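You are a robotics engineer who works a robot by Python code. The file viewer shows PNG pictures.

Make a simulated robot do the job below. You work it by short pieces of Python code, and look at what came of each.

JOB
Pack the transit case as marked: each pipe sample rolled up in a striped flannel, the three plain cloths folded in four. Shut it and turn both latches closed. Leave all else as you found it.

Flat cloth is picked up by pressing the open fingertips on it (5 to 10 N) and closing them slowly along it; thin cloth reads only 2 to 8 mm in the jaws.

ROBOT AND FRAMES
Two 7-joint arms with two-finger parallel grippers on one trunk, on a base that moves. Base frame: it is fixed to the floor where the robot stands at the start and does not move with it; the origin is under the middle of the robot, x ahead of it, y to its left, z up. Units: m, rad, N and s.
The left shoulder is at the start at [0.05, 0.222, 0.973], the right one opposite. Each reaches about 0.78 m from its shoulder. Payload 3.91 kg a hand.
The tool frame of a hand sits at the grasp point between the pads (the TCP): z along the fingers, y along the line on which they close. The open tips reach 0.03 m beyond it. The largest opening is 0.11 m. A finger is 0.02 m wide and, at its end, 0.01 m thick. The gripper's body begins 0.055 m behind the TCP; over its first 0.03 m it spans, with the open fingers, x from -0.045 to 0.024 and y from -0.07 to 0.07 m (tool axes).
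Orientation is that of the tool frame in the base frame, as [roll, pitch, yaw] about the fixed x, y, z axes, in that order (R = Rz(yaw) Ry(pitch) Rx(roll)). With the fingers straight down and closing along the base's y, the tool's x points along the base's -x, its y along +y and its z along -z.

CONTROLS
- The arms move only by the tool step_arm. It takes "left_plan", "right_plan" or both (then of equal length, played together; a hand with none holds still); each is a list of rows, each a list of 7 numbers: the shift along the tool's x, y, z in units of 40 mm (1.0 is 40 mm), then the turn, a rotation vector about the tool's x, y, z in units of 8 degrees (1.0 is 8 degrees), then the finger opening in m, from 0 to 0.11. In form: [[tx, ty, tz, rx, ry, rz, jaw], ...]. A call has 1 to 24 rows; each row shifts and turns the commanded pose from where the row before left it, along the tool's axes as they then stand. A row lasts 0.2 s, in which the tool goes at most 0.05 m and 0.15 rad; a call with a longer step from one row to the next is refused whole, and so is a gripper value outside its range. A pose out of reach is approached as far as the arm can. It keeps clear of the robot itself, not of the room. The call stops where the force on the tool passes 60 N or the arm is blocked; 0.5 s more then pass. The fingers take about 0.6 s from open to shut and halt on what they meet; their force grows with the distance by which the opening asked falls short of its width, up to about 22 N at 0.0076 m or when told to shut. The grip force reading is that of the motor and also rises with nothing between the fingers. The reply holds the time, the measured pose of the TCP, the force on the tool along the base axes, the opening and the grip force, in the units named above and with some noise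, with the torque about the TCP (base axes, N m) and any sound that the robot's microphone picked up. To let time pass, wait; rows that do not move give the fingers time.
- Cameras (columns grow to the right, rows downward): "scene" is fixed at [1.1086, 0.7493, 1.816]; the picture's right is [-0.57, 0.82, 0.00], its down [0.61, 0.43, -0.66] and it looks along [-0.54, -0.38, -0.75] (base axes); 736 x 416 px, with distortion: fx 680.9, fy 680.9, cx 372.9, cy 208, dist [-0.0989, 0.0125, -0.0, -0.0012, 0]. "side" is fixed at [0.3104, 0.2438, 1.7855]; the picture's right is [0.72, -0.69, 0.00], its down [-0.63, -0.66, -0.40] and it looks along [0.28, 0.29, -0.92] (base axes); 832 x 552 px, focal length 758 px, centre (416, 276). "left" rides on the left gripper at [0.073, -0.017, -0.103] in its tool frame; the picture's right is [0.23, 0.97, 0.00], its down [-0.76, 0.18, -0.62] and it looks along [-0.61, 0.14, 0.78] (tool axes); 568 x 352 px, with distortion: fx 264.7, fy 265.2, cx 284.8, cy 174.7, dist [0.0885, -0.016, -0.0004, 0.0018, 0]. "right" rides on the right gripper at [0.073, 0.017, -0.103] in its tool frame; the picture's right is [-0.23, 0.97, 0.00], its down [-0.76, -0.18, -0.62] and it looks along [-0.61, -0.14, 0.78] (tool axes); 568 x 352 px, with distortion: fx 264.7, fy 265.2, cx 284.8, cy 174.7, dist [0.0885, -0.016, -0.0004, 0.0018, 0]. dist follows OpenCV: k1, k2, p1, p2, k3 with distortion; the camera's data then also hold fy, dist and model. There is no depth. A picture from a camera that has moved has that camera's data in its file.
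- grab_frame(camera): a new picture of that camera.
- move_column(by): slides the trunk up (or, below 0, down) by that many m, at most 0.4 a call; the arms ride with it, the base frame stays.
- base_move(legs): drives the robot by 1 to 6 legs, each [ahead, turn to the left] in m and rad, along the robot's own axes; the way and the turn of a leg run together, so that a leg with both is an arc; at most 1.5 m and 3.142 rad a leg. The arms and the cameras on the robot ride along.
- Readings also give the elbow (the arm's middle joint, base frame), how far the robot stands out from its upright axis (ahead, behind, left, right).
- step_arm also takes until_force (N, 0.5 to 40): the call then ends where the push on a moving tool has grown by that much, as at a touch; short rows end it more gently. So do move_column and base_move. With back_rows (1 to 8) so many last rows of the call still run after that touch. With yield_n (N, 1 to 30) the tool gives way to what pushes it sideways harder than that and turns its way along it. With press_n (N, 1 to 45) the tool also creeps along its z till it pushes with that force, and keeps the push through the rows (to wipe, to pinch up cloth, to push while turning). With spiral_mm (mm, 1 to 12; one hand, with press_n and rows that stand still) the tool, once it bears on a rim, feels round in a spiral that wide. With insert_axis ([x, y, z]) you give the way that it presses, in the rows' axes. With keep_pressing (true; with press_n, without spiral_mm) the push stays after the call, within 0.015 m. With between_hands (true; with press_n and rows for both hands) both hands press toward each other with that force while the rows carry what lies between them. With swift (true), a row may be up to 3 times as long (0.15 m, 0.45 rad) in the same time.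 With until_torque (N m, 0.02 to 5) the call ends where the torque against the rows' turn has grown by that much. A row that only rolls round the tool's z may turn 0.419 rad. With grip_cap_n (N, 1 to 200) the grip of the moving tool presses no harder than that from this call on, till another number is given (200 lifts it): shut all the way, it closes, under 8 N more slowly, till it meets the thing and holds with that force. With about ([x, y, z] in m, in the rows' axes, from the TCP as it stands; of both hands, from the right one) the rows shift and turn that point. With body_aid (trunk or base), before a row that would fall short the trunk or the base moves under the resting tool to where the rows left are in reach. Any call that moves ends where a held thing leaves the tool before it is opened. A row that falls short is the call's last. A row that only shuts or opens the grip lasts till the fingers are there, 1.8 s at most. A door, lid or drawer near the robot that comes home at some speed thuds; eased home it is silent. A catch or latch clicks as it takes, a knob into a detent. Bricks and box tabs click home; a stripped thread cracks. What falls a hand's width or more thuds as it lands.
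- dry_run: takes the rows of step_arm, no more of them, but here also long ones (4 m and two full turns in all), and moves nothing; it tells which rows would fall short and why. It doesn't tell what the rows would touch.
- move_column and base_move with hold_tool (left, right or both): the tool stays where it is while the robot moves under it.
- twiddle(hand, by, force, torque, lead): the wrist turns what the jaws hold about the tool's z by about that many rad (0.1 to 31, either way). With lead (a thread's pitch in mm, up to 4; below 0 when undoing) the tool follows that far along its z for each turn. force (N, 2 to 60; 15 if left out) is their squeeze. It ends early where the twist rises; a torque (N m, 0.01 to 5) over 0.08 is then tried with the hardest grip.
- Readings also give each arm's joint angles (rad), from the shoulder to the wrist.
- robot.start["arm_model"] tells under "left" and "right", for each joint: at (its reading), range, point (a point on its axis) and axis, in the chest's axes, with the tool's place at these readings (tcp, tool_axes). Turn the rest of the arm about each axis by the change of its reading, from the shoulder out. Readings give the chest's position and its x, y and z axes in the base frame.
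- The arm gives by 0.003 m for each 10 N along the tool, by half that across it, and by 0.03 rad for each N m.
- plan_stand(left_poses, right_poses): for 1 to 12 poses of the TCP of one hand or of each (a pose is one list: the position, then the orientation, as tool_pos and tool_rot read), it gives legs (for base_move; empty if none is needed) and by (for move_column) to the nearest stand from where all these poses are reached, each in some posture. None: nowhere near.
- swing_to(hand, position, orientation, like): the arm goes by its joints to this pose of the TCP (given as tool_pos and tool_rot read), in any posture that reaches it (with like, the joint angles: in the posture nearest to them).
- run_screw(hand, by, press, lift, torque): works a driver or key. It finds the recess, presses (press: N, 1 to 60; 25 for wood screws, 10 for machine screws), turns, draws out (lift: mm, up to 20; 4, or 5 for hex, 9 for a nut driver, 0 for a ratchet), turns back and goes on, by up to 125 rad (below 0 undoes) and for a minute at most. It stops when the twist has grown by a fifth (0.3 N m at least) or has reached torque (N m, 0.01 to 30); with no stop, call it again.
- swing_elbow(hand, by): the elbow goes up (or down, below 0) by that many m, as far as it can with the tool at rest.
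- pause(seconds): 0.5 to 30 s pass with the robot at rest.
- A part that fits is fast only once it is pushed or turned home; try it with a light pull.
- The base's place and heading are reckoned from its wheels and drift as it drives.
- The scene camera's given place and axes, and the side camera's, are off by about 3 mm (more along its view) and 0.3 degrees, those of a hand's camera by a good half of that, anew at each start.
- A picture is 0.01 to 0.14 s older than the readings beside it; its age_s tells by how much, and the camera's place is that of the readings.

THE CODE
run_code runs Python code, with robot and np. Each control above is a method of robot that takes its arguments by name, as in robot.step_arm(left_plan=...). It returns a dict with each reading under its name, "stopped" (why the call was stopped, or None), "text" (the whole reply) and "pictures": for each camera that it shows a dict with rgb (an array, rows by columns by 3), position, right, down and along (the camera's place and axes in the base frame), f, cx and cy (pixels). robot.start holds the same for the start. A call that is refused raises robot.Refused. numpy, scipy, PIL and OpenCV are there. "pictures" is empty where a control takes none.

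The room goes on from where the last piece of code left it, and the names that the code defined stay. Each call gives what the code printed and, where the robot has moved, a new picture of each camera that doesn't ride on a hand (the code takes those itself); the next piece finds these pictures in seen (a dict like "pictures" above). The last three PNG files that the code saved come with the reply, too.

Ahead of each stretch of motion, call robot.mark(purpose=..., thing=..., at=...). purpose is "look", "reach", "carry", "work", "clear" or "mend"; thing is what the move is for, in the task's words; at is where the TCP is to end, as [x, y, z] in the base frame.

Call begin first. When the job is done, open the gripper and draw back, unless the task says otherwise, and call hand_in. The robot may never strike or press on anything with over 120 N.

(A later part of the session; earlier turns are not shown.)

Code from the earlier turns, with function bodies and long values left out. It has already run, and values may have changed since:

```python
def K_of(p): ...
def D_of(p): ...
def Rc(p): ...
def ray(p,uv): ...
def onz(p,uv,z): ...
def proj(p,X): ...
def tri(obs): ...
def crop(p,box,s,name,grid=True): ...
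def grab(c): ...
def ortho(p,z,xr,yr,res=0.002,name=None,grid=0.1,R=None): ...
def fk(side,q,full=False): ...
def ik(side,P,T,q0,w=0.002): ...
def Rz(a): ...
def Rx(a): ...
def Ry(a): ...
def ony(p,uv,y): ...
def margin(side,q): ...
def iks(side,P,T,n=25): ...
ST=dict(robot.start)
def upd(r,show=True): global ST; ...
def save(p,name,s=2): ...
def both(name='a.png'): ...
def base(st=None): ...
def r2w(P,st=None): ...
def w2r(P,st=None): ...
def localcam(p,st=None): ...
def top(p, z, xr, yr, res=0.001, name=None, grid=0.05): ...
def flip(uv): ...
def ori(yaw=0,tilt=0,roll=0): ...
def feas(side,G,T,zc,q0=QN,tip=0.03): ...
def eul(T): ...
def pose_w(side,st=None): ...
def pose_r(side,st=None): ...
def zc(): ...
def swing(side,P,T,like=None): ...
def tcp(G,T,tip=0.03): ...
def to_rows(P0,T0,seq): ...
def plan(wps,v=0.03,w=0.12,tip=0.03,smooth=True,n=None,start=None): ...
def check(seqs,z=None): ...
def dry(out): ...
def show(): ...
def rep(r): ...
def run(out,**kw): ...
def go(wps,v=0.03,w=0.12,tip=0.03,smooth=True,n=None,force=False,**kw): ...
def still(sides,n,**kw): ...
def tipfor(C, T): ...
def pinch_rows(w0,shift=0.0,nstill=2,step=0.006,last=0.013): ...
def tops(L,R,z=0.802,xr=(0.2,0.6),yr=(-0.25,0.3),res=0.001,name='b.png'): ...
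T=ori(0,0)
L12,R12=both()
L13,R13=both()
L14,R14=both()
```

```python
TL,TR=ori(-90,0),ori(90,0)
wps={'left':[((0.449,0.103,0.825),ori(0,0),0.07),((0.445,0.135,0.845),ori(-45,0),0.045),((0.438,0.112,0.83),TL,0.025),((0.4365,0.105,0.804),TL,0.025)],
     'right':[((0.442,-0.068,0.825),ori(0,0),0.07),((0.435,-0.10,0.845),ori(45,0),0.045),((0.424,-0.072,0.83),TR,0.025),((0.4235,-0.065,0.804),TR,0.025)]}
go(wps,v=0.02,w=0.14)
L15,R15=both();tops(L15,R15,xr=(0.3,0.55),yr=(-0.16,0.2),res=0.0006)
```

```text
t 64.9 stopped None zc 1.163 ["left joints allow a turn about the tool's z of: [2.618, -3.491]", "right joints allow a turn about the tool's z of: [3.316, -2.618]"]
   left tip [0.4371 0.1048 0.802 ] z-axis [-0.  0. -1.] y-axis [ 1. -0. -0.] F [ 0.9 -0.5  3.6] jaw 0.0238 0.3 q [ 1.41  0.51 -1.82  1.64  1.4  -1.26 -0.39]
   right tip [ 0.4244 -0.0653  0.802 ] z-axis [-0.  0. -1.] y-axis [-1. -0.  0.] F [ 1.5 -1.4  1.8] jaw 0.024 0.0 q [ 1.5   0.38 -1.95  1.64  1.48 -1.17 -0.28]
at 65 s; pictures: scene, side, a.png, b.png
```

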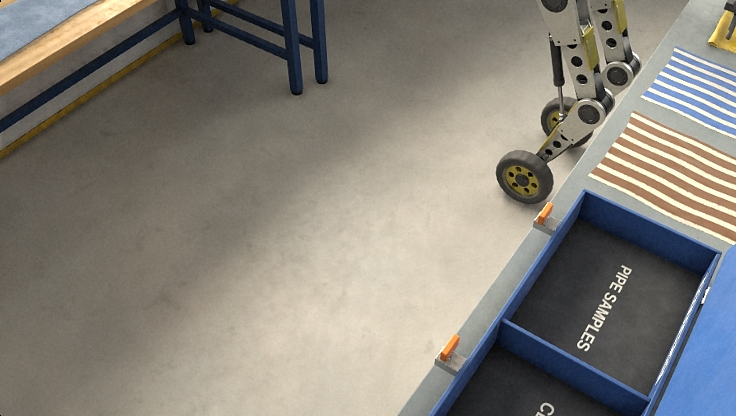

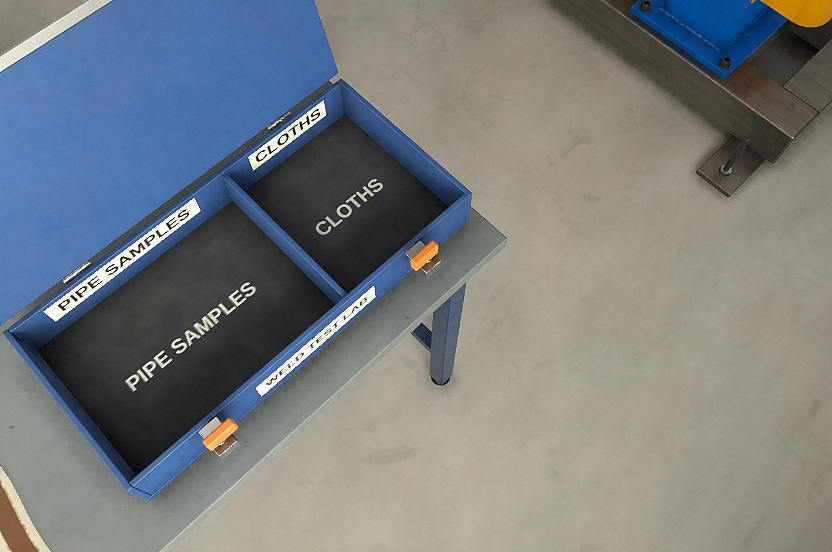

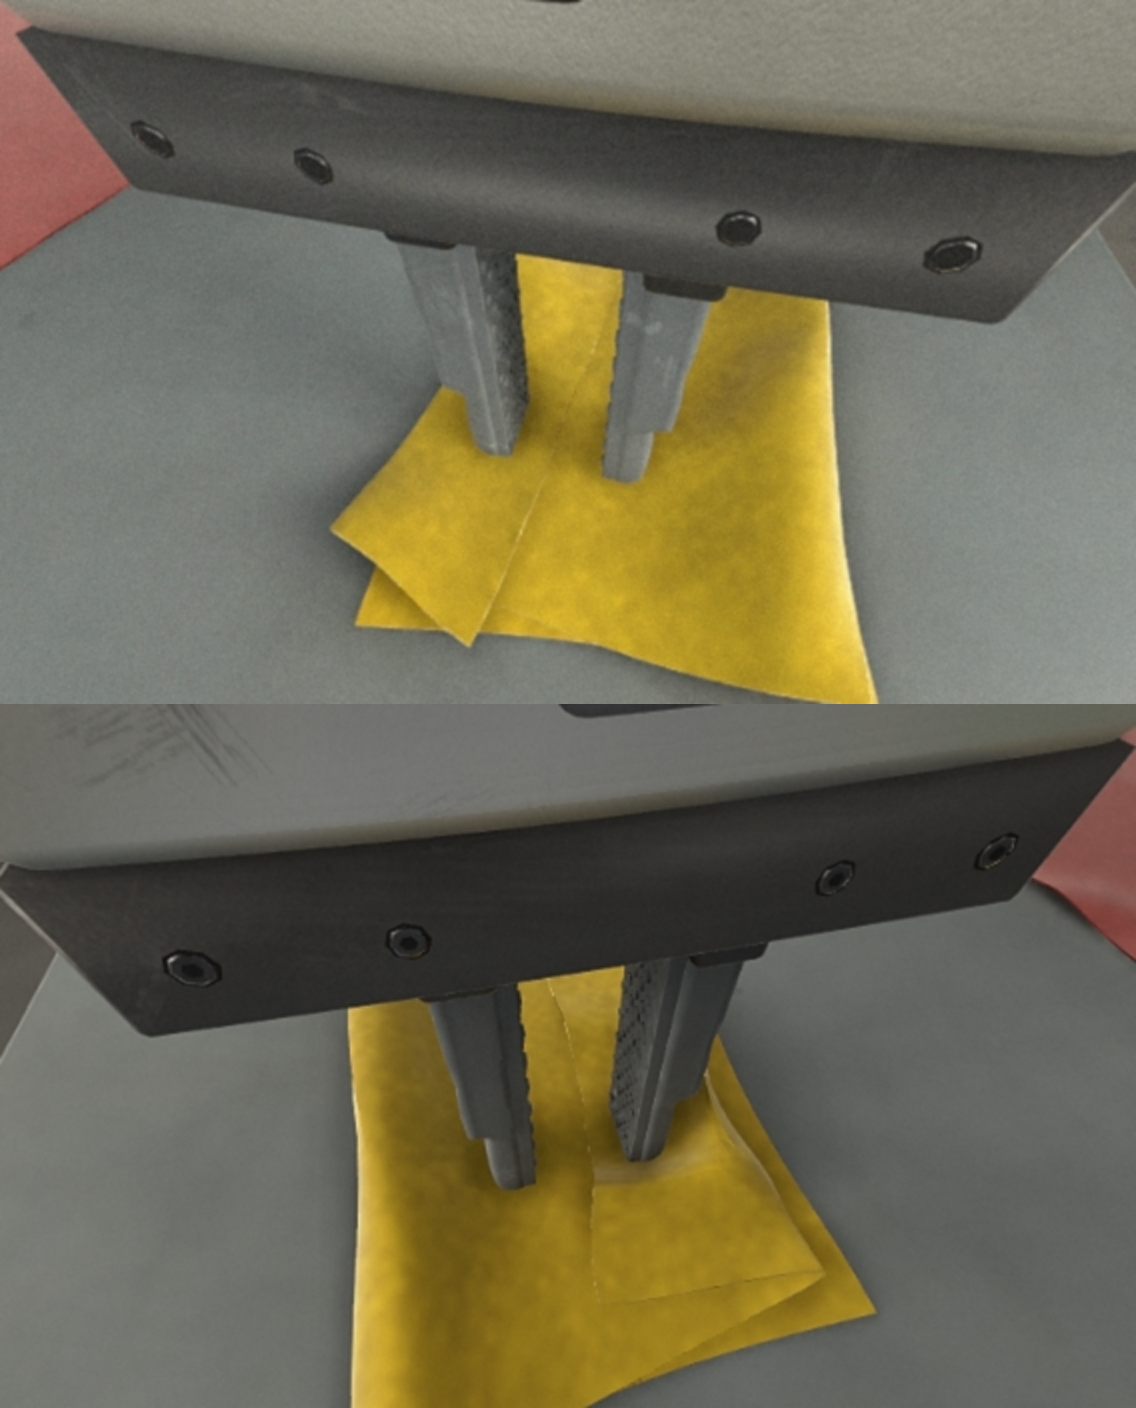

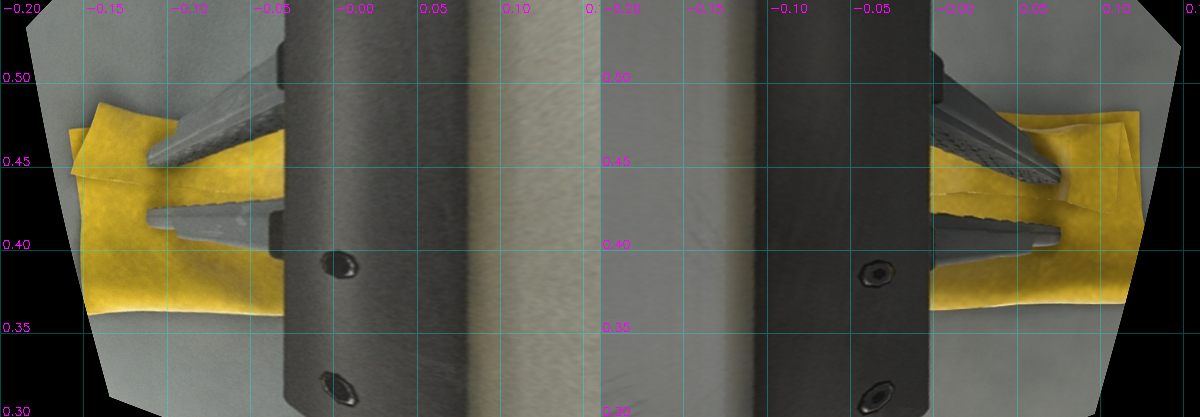

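```python
def spread_rows(w0,w1,sg,n):
    d=(w1-w0)/n
    return [[0,0,0,0,0,0,w0]]*2+[[0,sg*d/2/0.04,0,0,0,0,w0+d*(i+1)] for i in range(n)]
run({'left':spread_rows(0.025,0.109,1,10),'right':spread_rows(0.025,0.109,-1,10)},press_n=5)
L16,R16=both();tops(L16,R16,xr=(0.3,0.58),yr=(-0.16,0.2),res=0.0006)
```

```text
t 67.7 stopped None zc 1.163 ["left joints allow a turn about the tool's z of: [2.443, -3.491]", "right joints allow a turn about the tool's z of: [3.491, -2.443]"]
   left tip [0.4784 0.1045 0.8013] z-axis [-0. -0. -1.] y-axis [ 1. -0. -0.] F [-2.4 -0.8  3.7] jaw 0.1091 0.1 q [ 1.4   0.44 -1.79  1.44  1.45 -1.26 -0.53]
   right tip [ 0.4643 -0.065   0.8007] z-axis [-0.01  0.   -1.  ] y-axis [-1.   -0.    0.01] F [ 0.6 -0.7  6.7] jaw 0.109 0.0 q [ 1.47  0.33 -1.91  1.44  1.54 -1.19 -0.44]
at 68 s; pictures: scene, side, a.png, b.png
```

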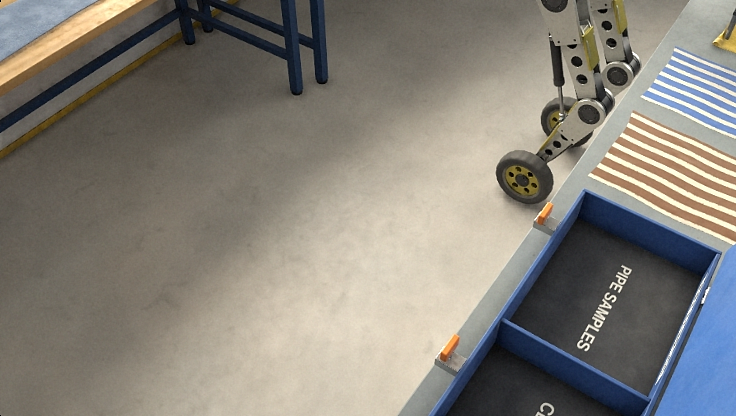

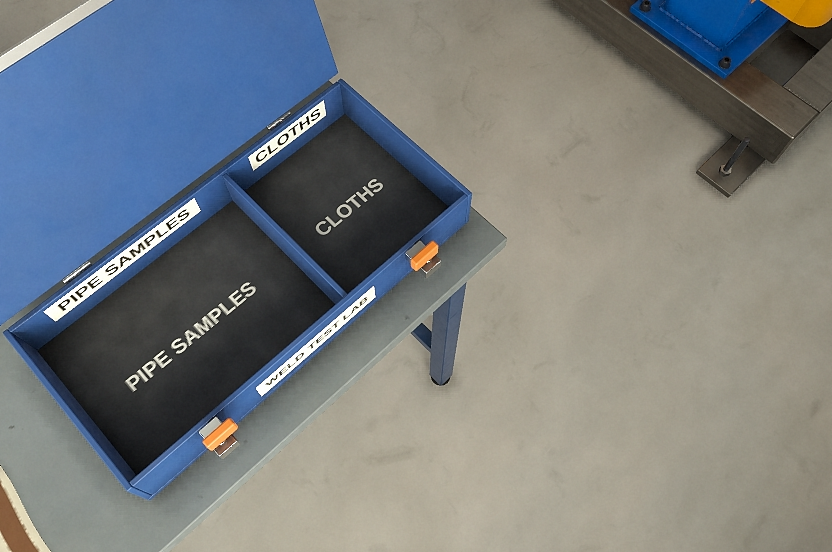

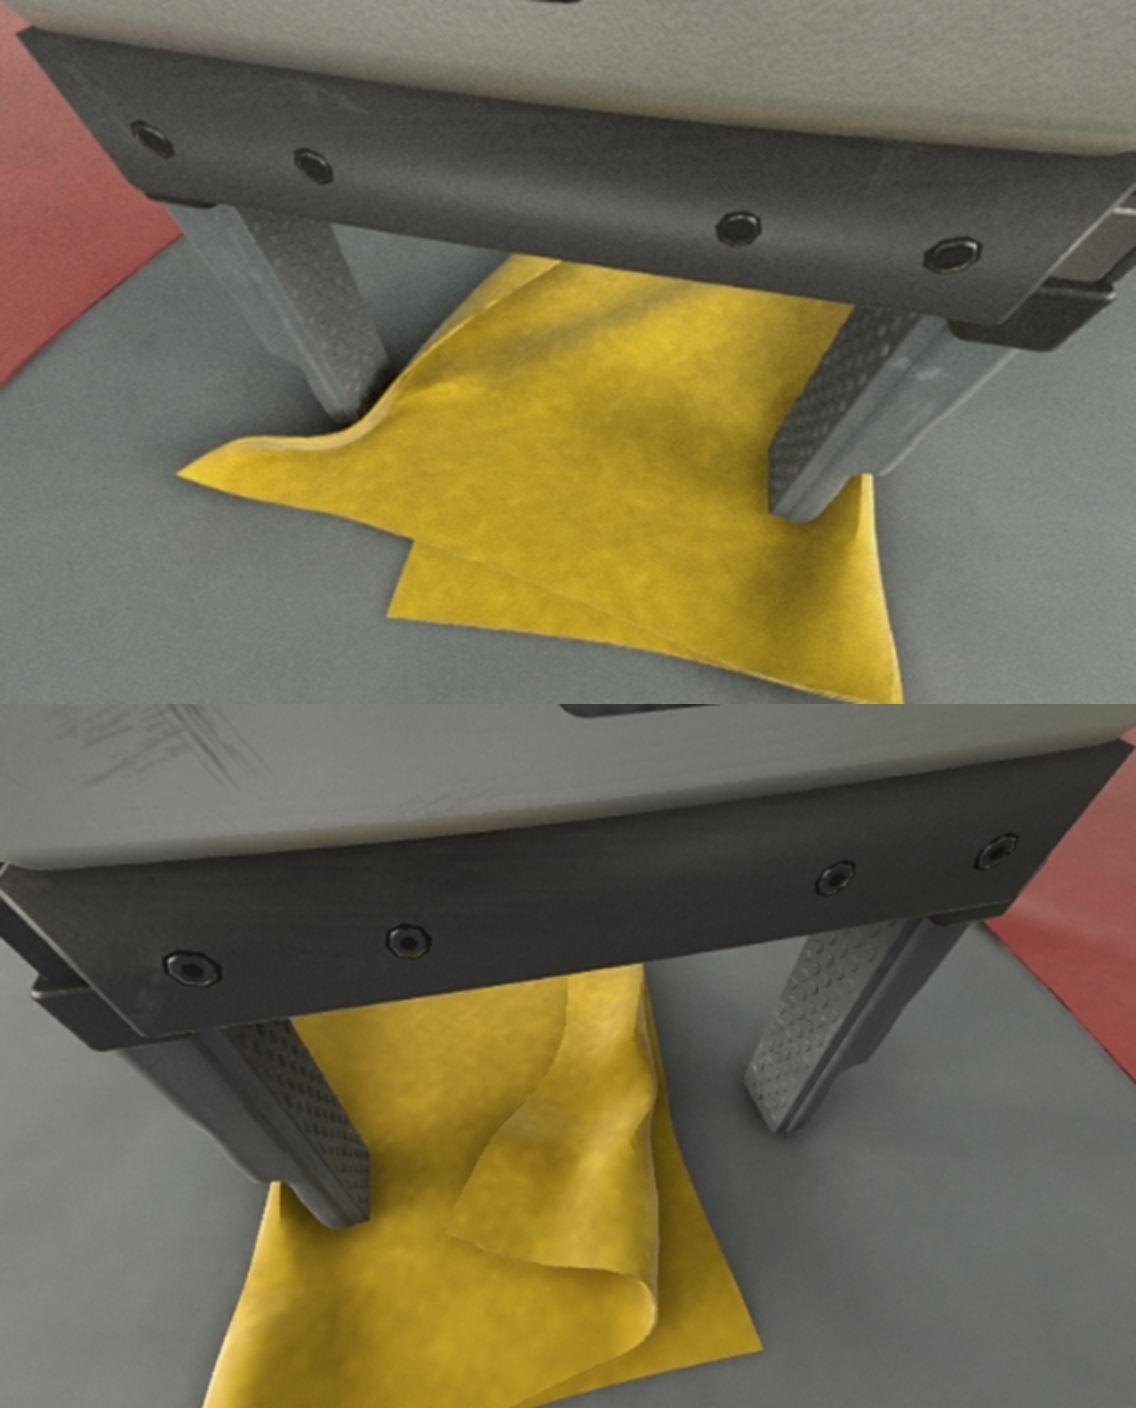

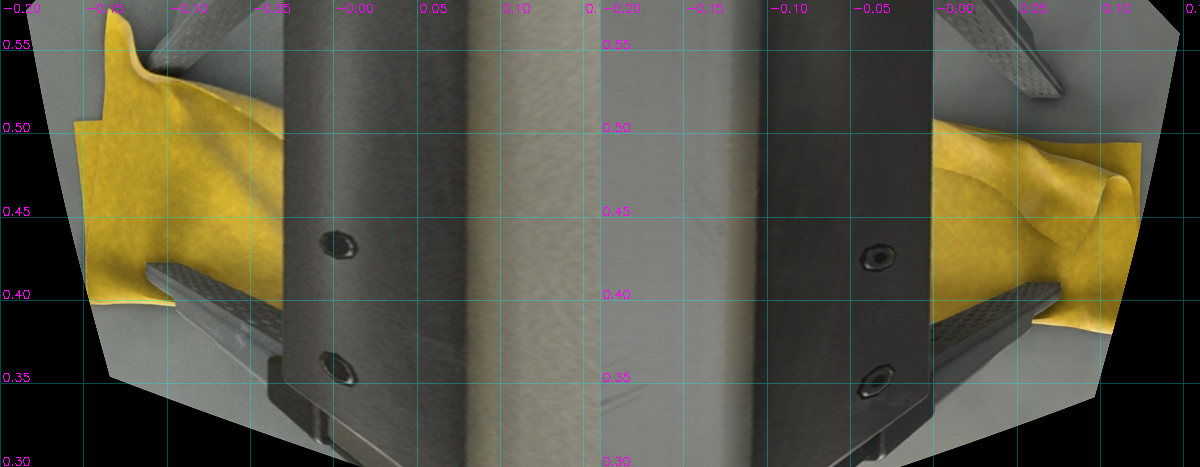

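```python
go({'right':[((0.465,-0.075,0.8062),TR,0.109),((0.478,-0.082,0.8058),TR,0.10),((0.548,-0.082,0.8058),TR,0.04)]},v=0.008,smooth=False)
L17,R17=both();tops(L17,R17,xr=(0.3,0.60),yr=(-0.16,0.2),res=0.0006)
```

```text
t 70.9 stopped None zc 1.165 ["right joints allow a turn about the tool's z of: [3.84, -2.094]"]
   left tip [0.4788 0.1043 0.8013] z-axis [-0. -0. -1.] y-axis [ 1. -0. -0.] F [-1.  -0.6  4.9] jaw 0.1091 0.0 q [ 1.39  0.44 -1.79  1.44  1.44 -1.26 -0.53]
   right tip [ 0.5495 -0.0826  0.8046] z-axis [ 0.01  0.   -1.  ] y-axis [-1.    0.   -0.01] F [-0.  -0.3 -2.1] jaw 0.0397 0.1 q [ 1.43  0.21 -1.85  0.99  1.62 -1.23 -0.77]
at 71 s; pictures: scene, side, a.png, b.png
```

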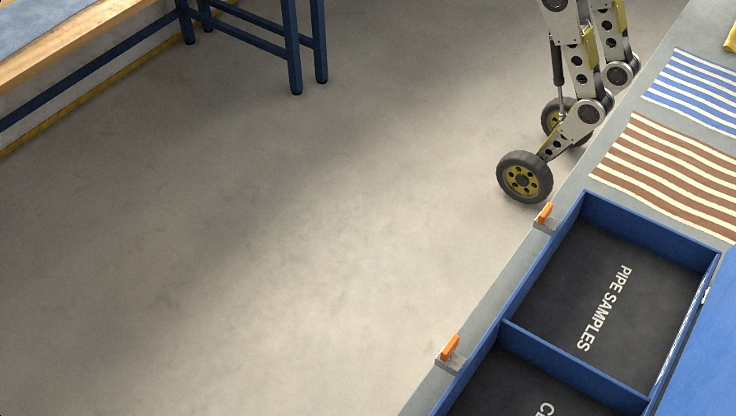

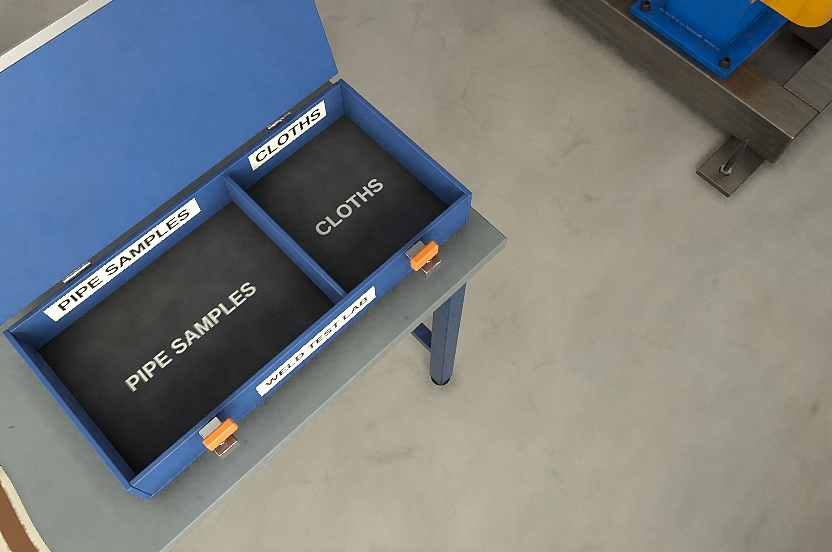

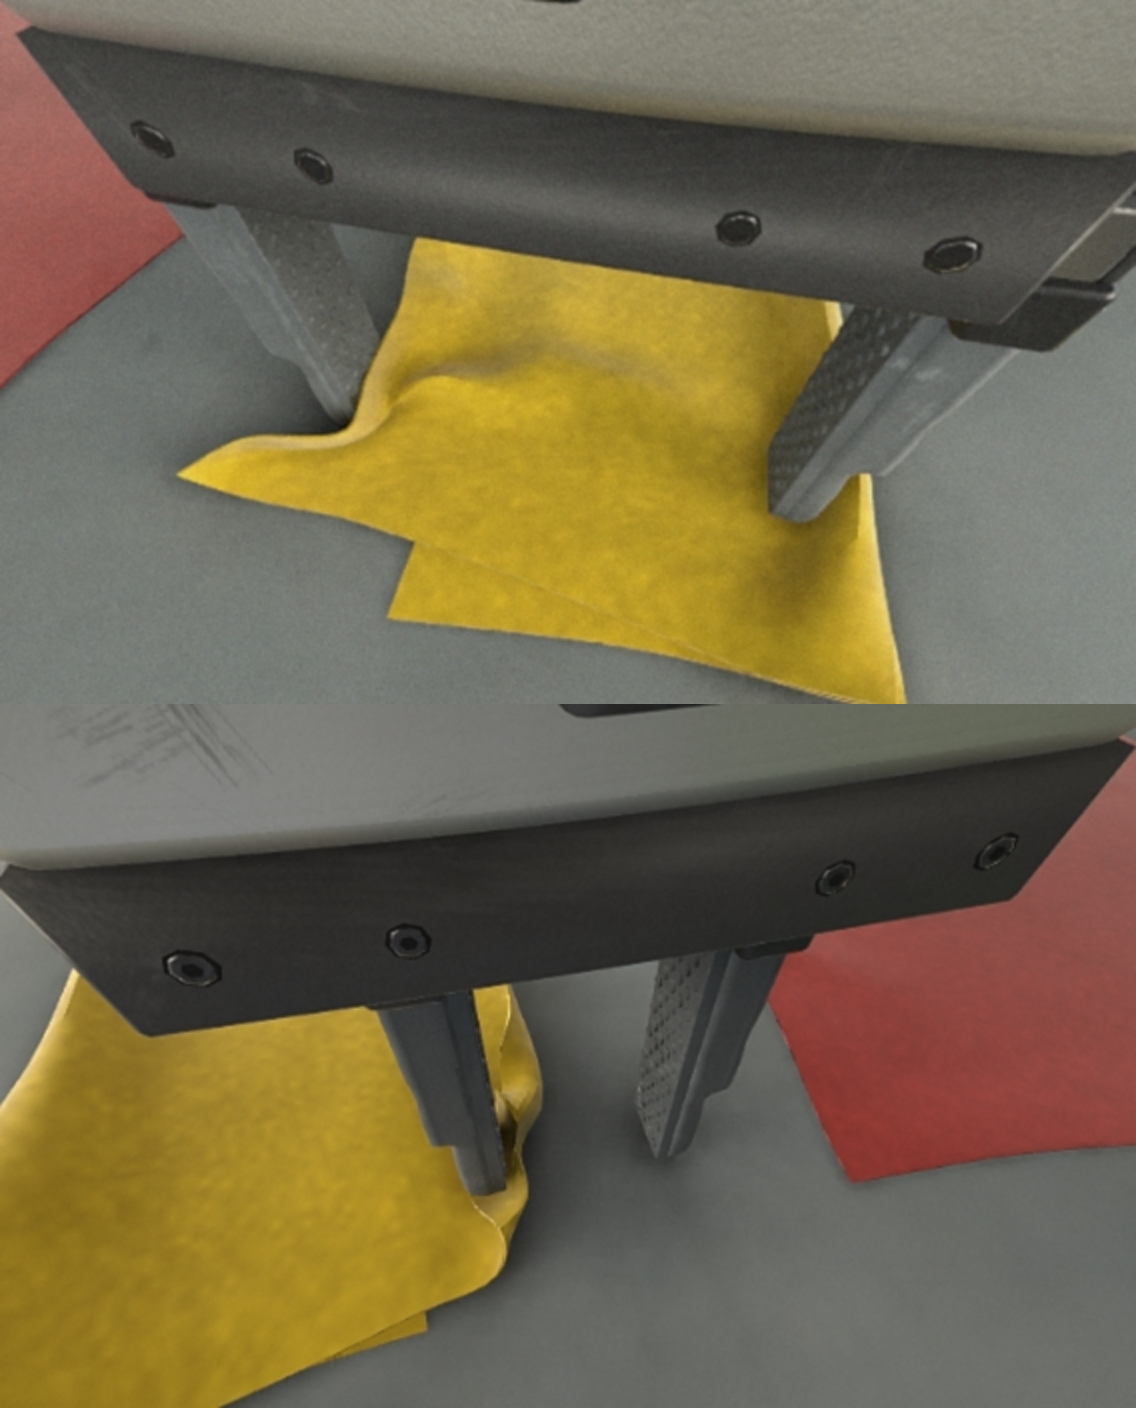

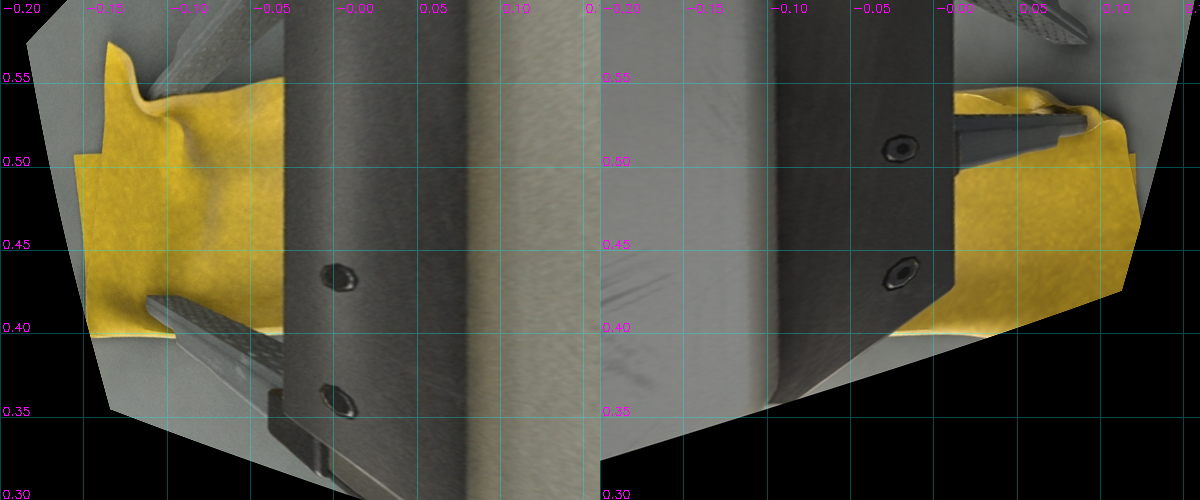

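```python
go({'right':[((0.578,-0.082,0.8046),TR,0.018)]},v=0.008,smooth=False)
T=ori(0,0)
wps={'left':[((0.482,0.105,0.83),TL,0.109),((0.51,0.135,0.855),ori(-45,0),0.06),((0.53,0.112,0.86),T,0.036)],
     'right':[((0.578,-0.083,0.83),TR,0.018),((0.555,-0.11,0.855),ori(45,0),0.03),((0.53,-0.085,0.86),T,0.036)]}
go(wps,v=0.025,w=0.14)
L18,R18=both();tops(L18,R18,xr=(0.35,0.65),yr=(-0.16,0.2),res=0.0006)
```

```text
t 72.5 stopped None zc 1.165 ["right joints allow a turn about the tool's z of: [3.84, -1.92]"]
   left tip [0.4788 0.1043 0.8013] z-axis [-0. -0. -1.] y-axis [ 1. -0. -0.] F [-1.1 -0.6  5. ] jaw 0.1091 0.0 q [ 1.39  0.44 -1.79  1.44  1.44 -1.26 -0.53]
   right tip [ 0.5781 -0.0822  0.805 ] z-axis [ 0. -0. -1.] y-axis [-1.  0. -0.] F [ 1.4 -1.3 -1.2] jaw 0.0178 0.1 q [ 1.4   0.09 -1.82  0.71  1.65 -1.27 -0.93]
t 75.5 stopped None zc 1.165 ["left joints allow a turn about the tool's z of: [3.84, -2.094]", "right joints allow a turn about the tool's z of: [2.094, -3.84]"]
   left tip [0.5298 0.1125 0.8576] z-axis [ 0. -0. -1.] y-axis [-0.  1. -0.] F [-0.1  1.2  0.6] jaw 0.0362 0.1 q [ 1.46  0.39 -1.68  1.25  1.52 -1.39  0.87]
   right tip [ 0.5293 -0.0848  0.8593] z-axis [ 0. -0. -1.] y-axis [-0.  1. -0.] F [ 2.1 -2.3 -2.9] jaw 0.0347 0.1 q [ 1.57  0.29 -1.88  1.21  1.68 -1.29  0.9 ]
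at 76 s; pictures: scene, side, a.png, b.png
```

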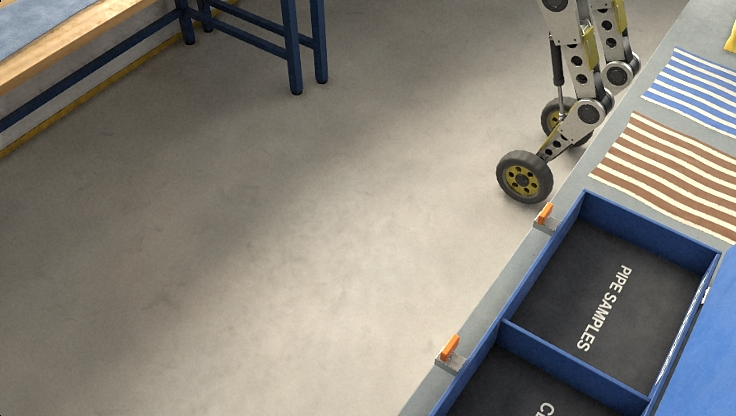

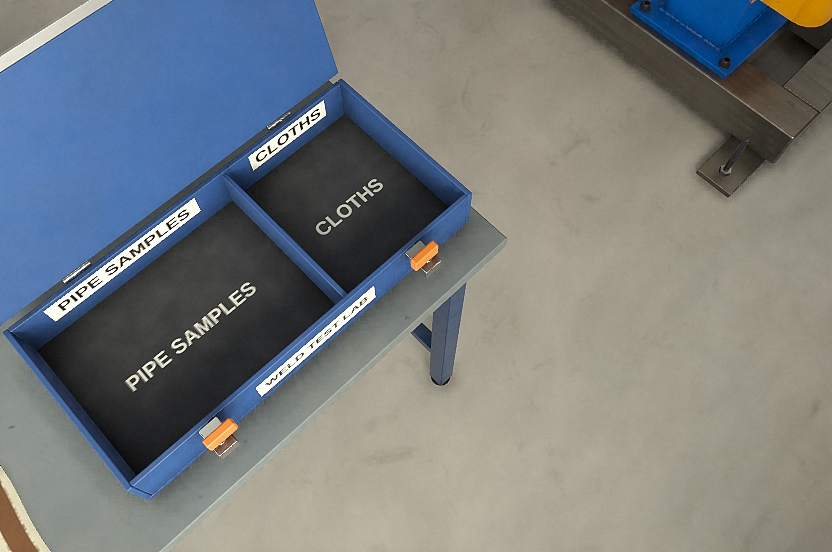

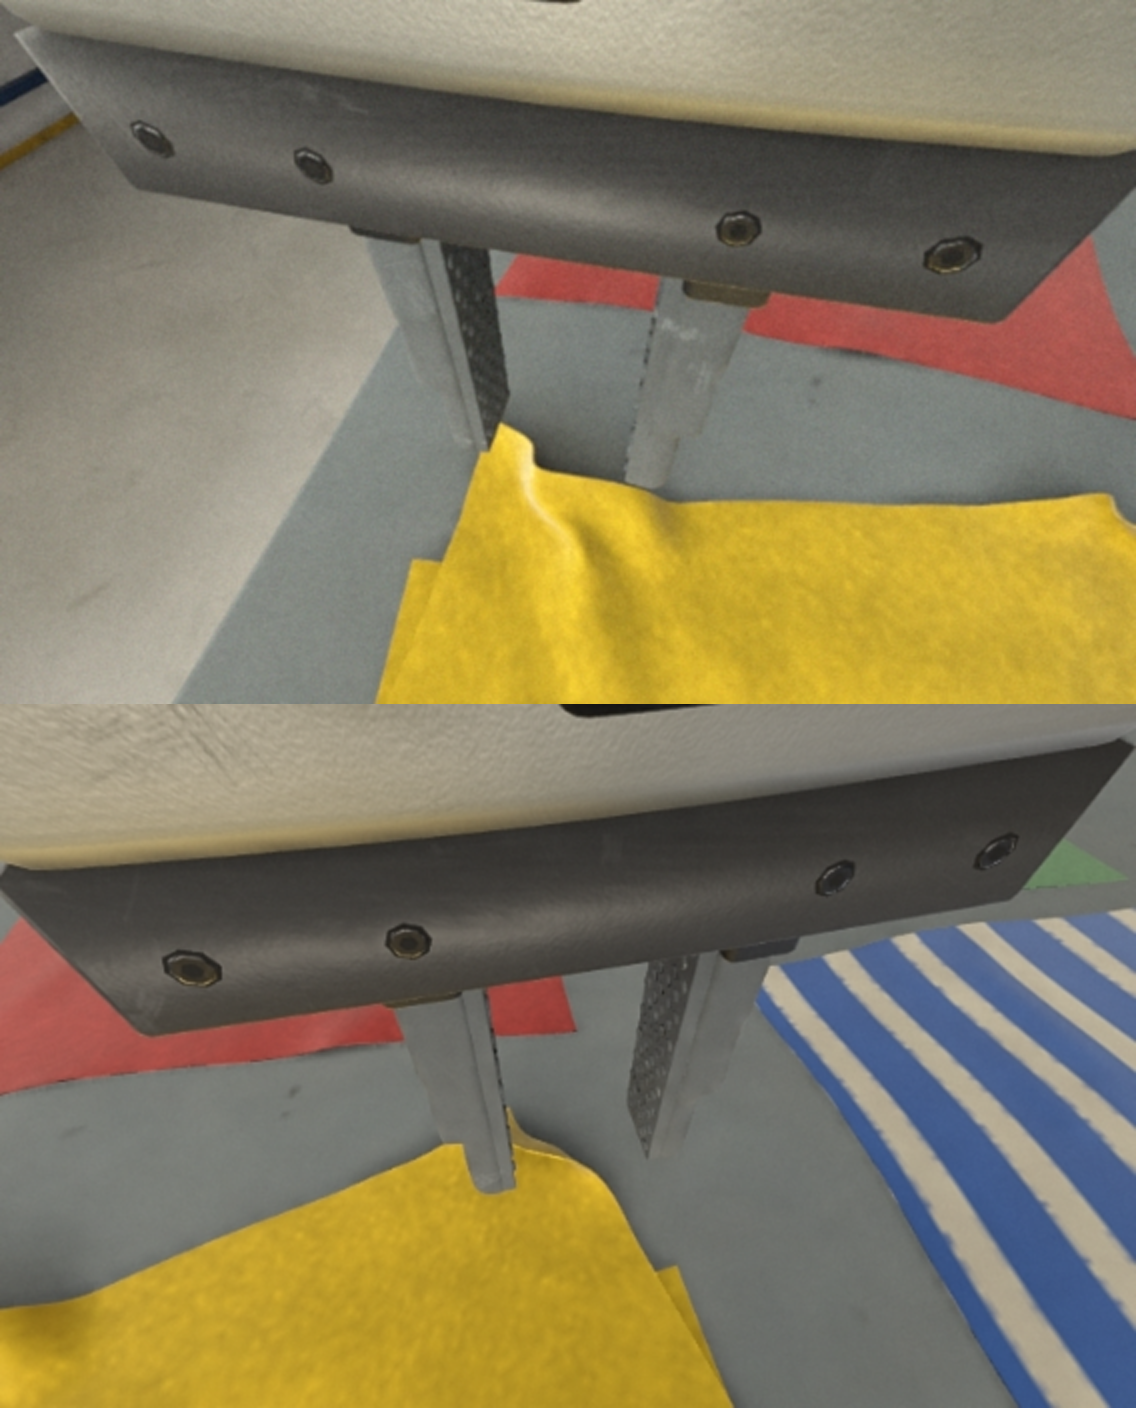

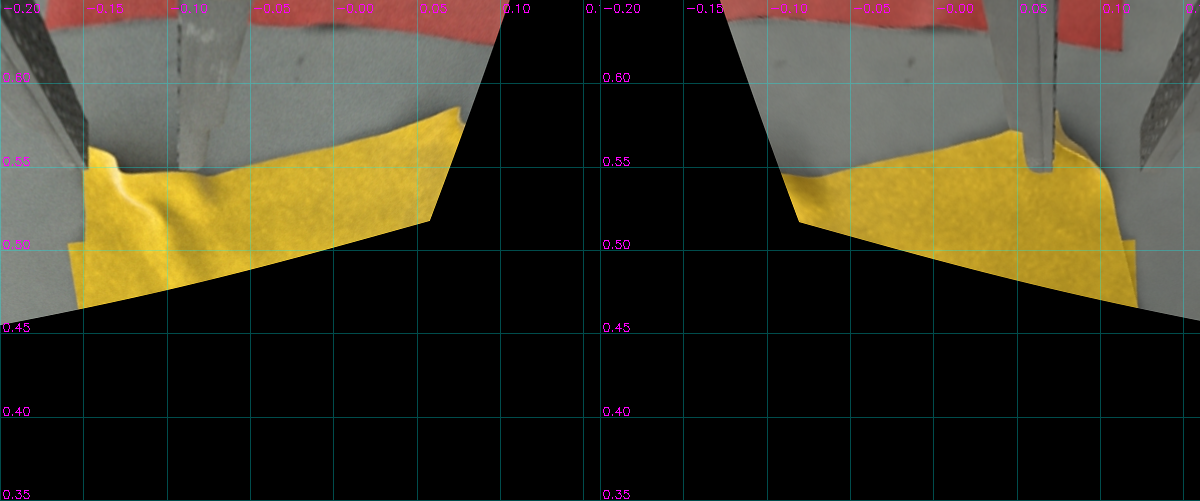

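```python
robot.mark(purpose='mend',thing='yellow plain cloth, line up the edges',at=r2w([0.489,0.115,0.84]).tolist())
go({'left':[((0.534,0.121,0.804),T,0.036)],'right':[((0.536,-0.072,0.804),T,0.036)]},v=0.02)
run({'left':pinch_rows(0.036,-0.5,4),'right':pinch_rows(0.036,0.5,4)},press_n=7)
L19,R19=both()
```

```text
t 76.6 stopped None zc 1.164 ["left joints allow a turn about the tool's z of: [3.665, -2.094]", "right joints allow a turn about the tool's z of: [2.094, -3.84]"]
   left tip [0.5345 0.1204 0.8037] z-axis [-0. -0. -1.] y-axis [ 0.  1. -0.] F [1.5 1.  1.5] jaw 0.0362 0.0 q [ 1.38  0.36 -1.74  1.15  1.5  -1.28  0.82]
   right tip [ 0.5365 -0.0713  0.8043] z-axis [-0.    0.01 -1.  ] y-axis [-0.    1.    0.01] F [ 2.3 -1.1 -1.1] jaw 0.0347 0.2 q [ 1.45  0.2  -1.89  1.05  1.64 -1.22  0.85]
t 78.8 stopped None zc 1.164 ["left joints allow a turn about the tool's z of: [3.665, -2.094]", "right joints allow a turn about the tool's z of: [2.094, -3.84]"]
   left tip [0.5345 0.1117 0.8011] z-axis [ 0.   -0.01 -1.  ] y-axis [-0.    1.   -0.01] F [0.4 2.7 7.1] jaw 0.009 3.7 q [ 1.37  0.33 -1.73  1.13  1.5  -1.28  0.82]
   right tip [ 0.5372 -0.063   0.8011] z-axis [ 0.  0. -1.] y-axis [0. 1. 0.] F [ 3.4 -1.9  6.3] jaw 0.0022 7.2 q [ 1.44  0.18 -1.88  1.02  1.63 -1.22  0.86]
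at 79 s; pictures: scene, side, a.png
```

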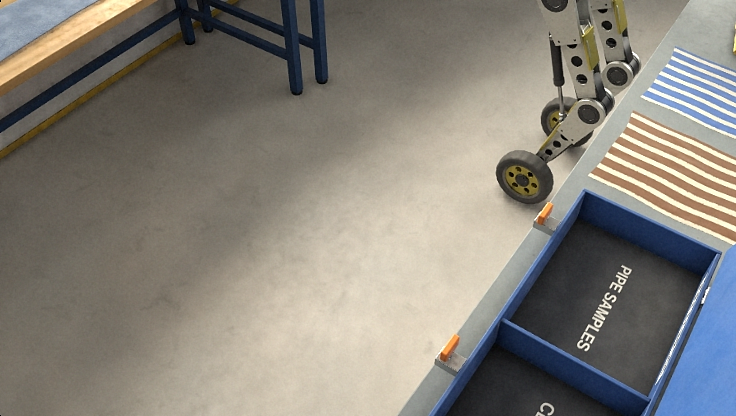

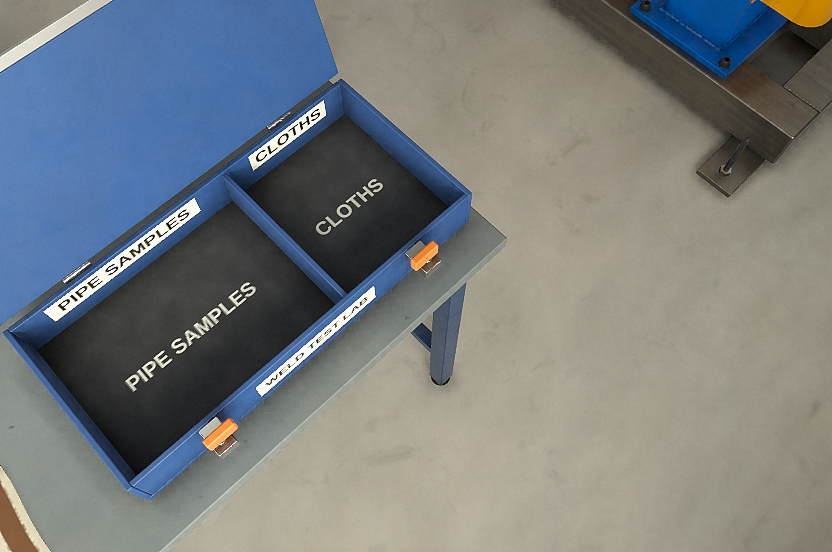

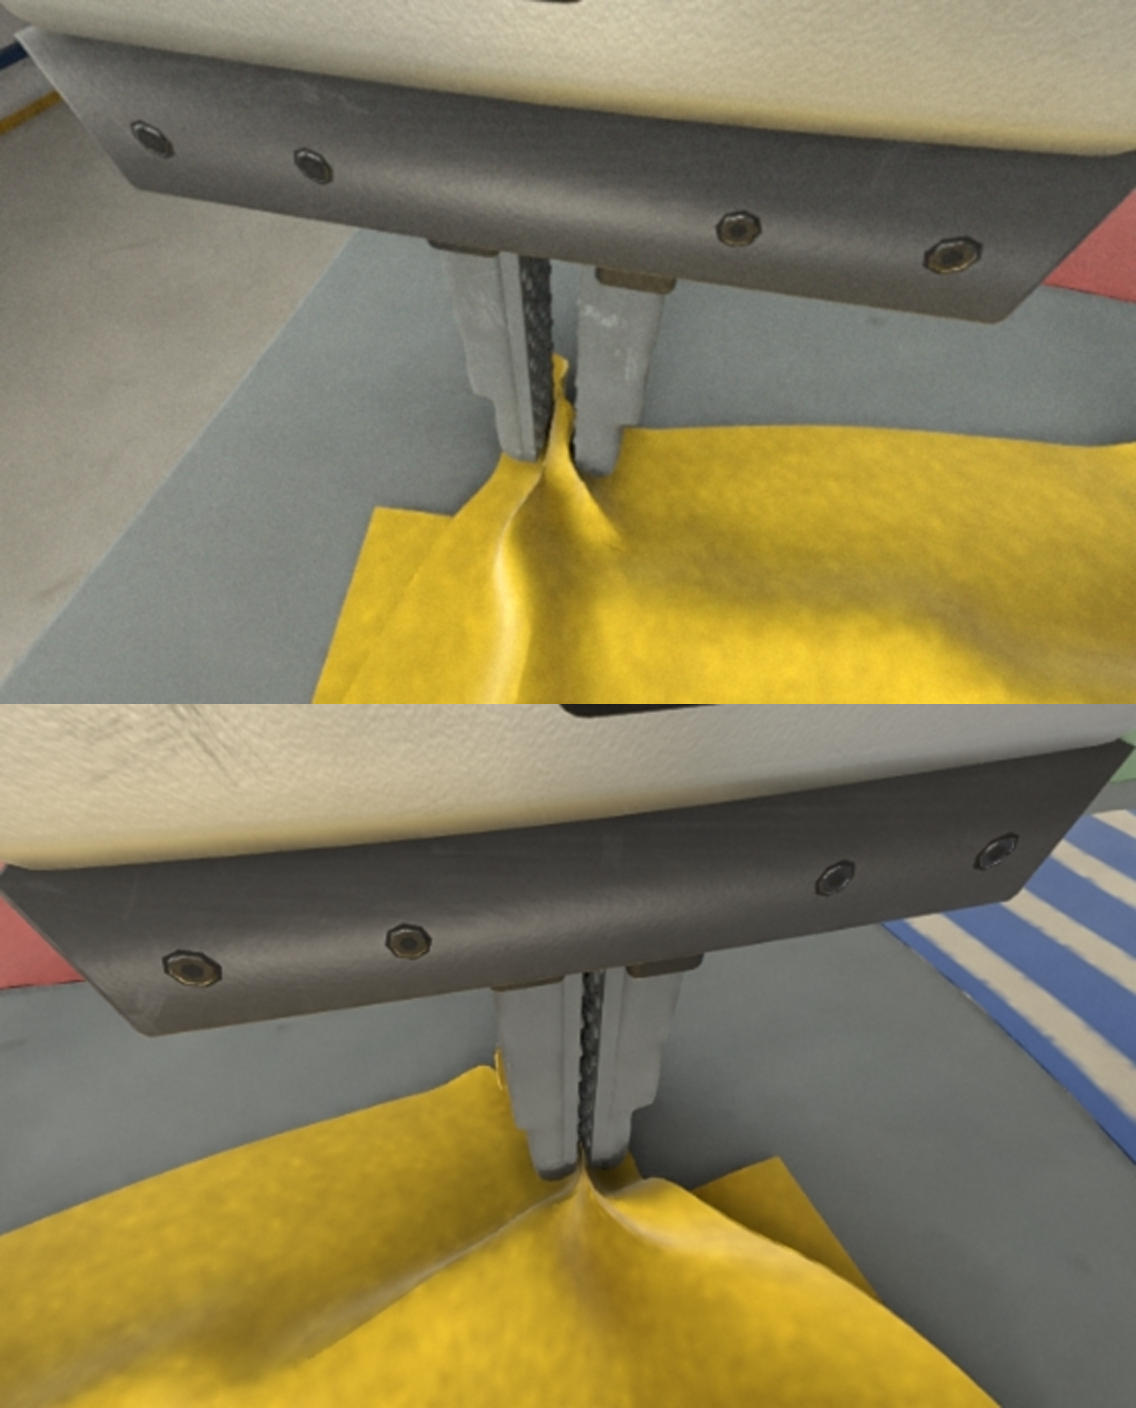

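```python
run({s:[[0,0,-0.06,0,0,0,0.0],[0,0,0,0,0,0,0.0],[0,0,0,0,0,0,0.0]] for s in ['left','right']})
```

```text
t 79.4 stopped None zc 1.164 ["left joints allow a turn about the tool's z of: [3.665, -2.094]", "right joints allow a turn about the tool's z of: [2.094, -3.84]"]
   left tip [0.5346 0.1116 0.8011] z-axis [-0.   -0.01 -1.  ] y-axis [-0.    1.   -0.01] F [-0.1  2.3  3.2] jaw 0.009 3.3 q [ 1.37  0.33 -1.73  1.13  1.5  -1.28  0.82]
   right tip [ 0.5372 -0.0631  0.8012] z-axis [ 0.  0. -1.] y-axis [0. 1. 0.] F [ 3.4 -1.6  2.6] jaw 0.0022 6.7 q [ 1.44  0.18 -1.88  1.02  1.64 -1.22  0.85]
at 79 s; pictures: scene, side
```

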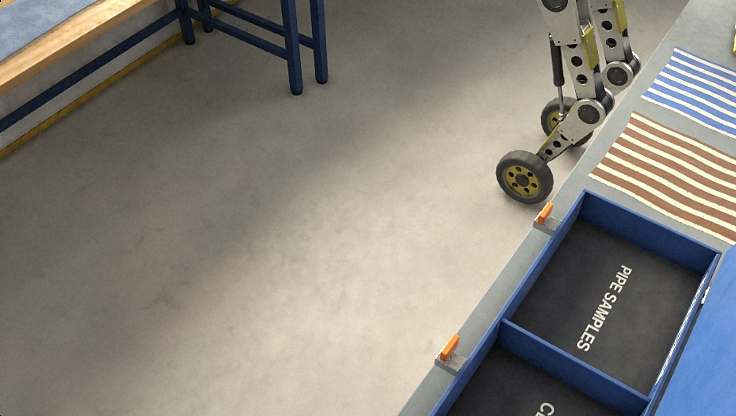

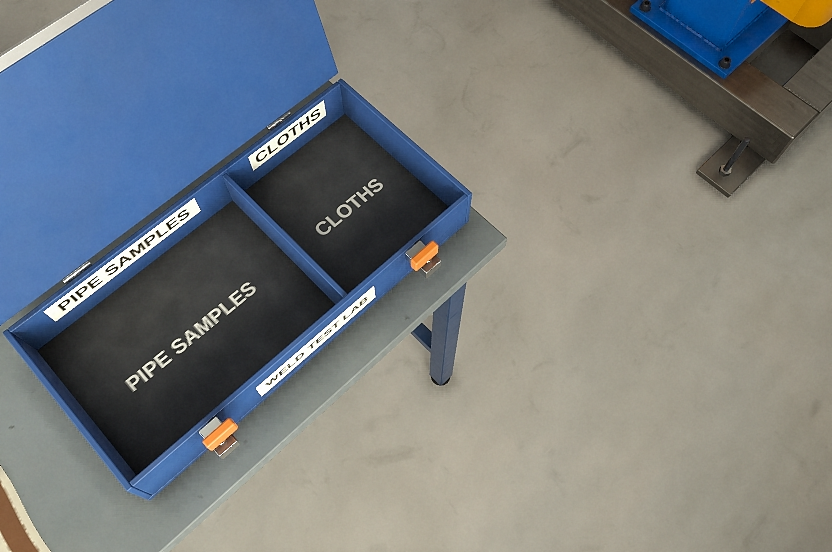

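```python
run({'left':[[0,0,0,0,0,0,0.013],[0,0,0,0,0,0,0.0]]})
assert ST['left_opening']<0.005
yl,yr=0.114,-0.068
path=[((0.528,0.825),3),((0.50,0.872),10),((0.45,0.917),15),((0.40,0.937),15),((0.386,0.915),15),((0.412,0.88),12),((0.455,0.845),8)]
go({'left':[((x,yl,z),ori(0,t),0) for (x,z),t in path],'right':[((x+0.002,yr,z),ori(0,t),0) for (x,z),t in path]},v=0.018,w=0.1)
L20,R20=both();tops(L20,R20,xr=(0.33,0.58),yr=(-0.16,0.2),res=0.0006)
```

```text
t 80.6 stopped None zc 1.164 ["left joints allow a turn about the tool's z of: [3.665, -2.094]"]
   left tip [0.5343 0.1115 0.8011] z-axis [ 0.  0. -1.] y-axis [0. 1. 0.] F [-0.2  0.2  3.2] jaw 0.0024 22.2 q [ 1.37  0.33 -1.73  1.13  1.49 -1.29  0.82]
   right tip [ 0.5372 -0.063   0.8012] z-axis [ 0.    0.01 -1.  ] y-axis [0.   1.   0.01] F [ 3.4 -1.6  2.8] jaw 0.0022 5.8 q [ 1.44  0.18 -1.88  1.02  1.64 -1.22  0.85]
t 84.9 stopped None zc 1.165 ["left joints allow a turn about the tool's z of: [4.189, -1.745]", "right joints allow a turn about the tool's z of: [1.745, -4.363]"]
   left tip [0.455  0.1136 0.8437] z-axis [ 0.14 -0.01 -0.99] y-axis [-0.    1.   -0.01] F [-0.3 -0.3  0.2] jaw 0.0024 21.7 q [ 1.46  0.58 -1.78  1.77  1.29 -1.28  1.25]
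   right tip [ 0.4565 -0.0682  0.8431] z-axis [ 0.14 -0.   -0.99] y-axis [-0.  1. -0.] F [-0.6 -2.3 -0.4] jaw 0.0022 6.3 q [ 1.6   0.4  -1.95  1.69  1.41 -1.17  1.34]
at 85 s; pictures: scene, side, a.png, b.png
```

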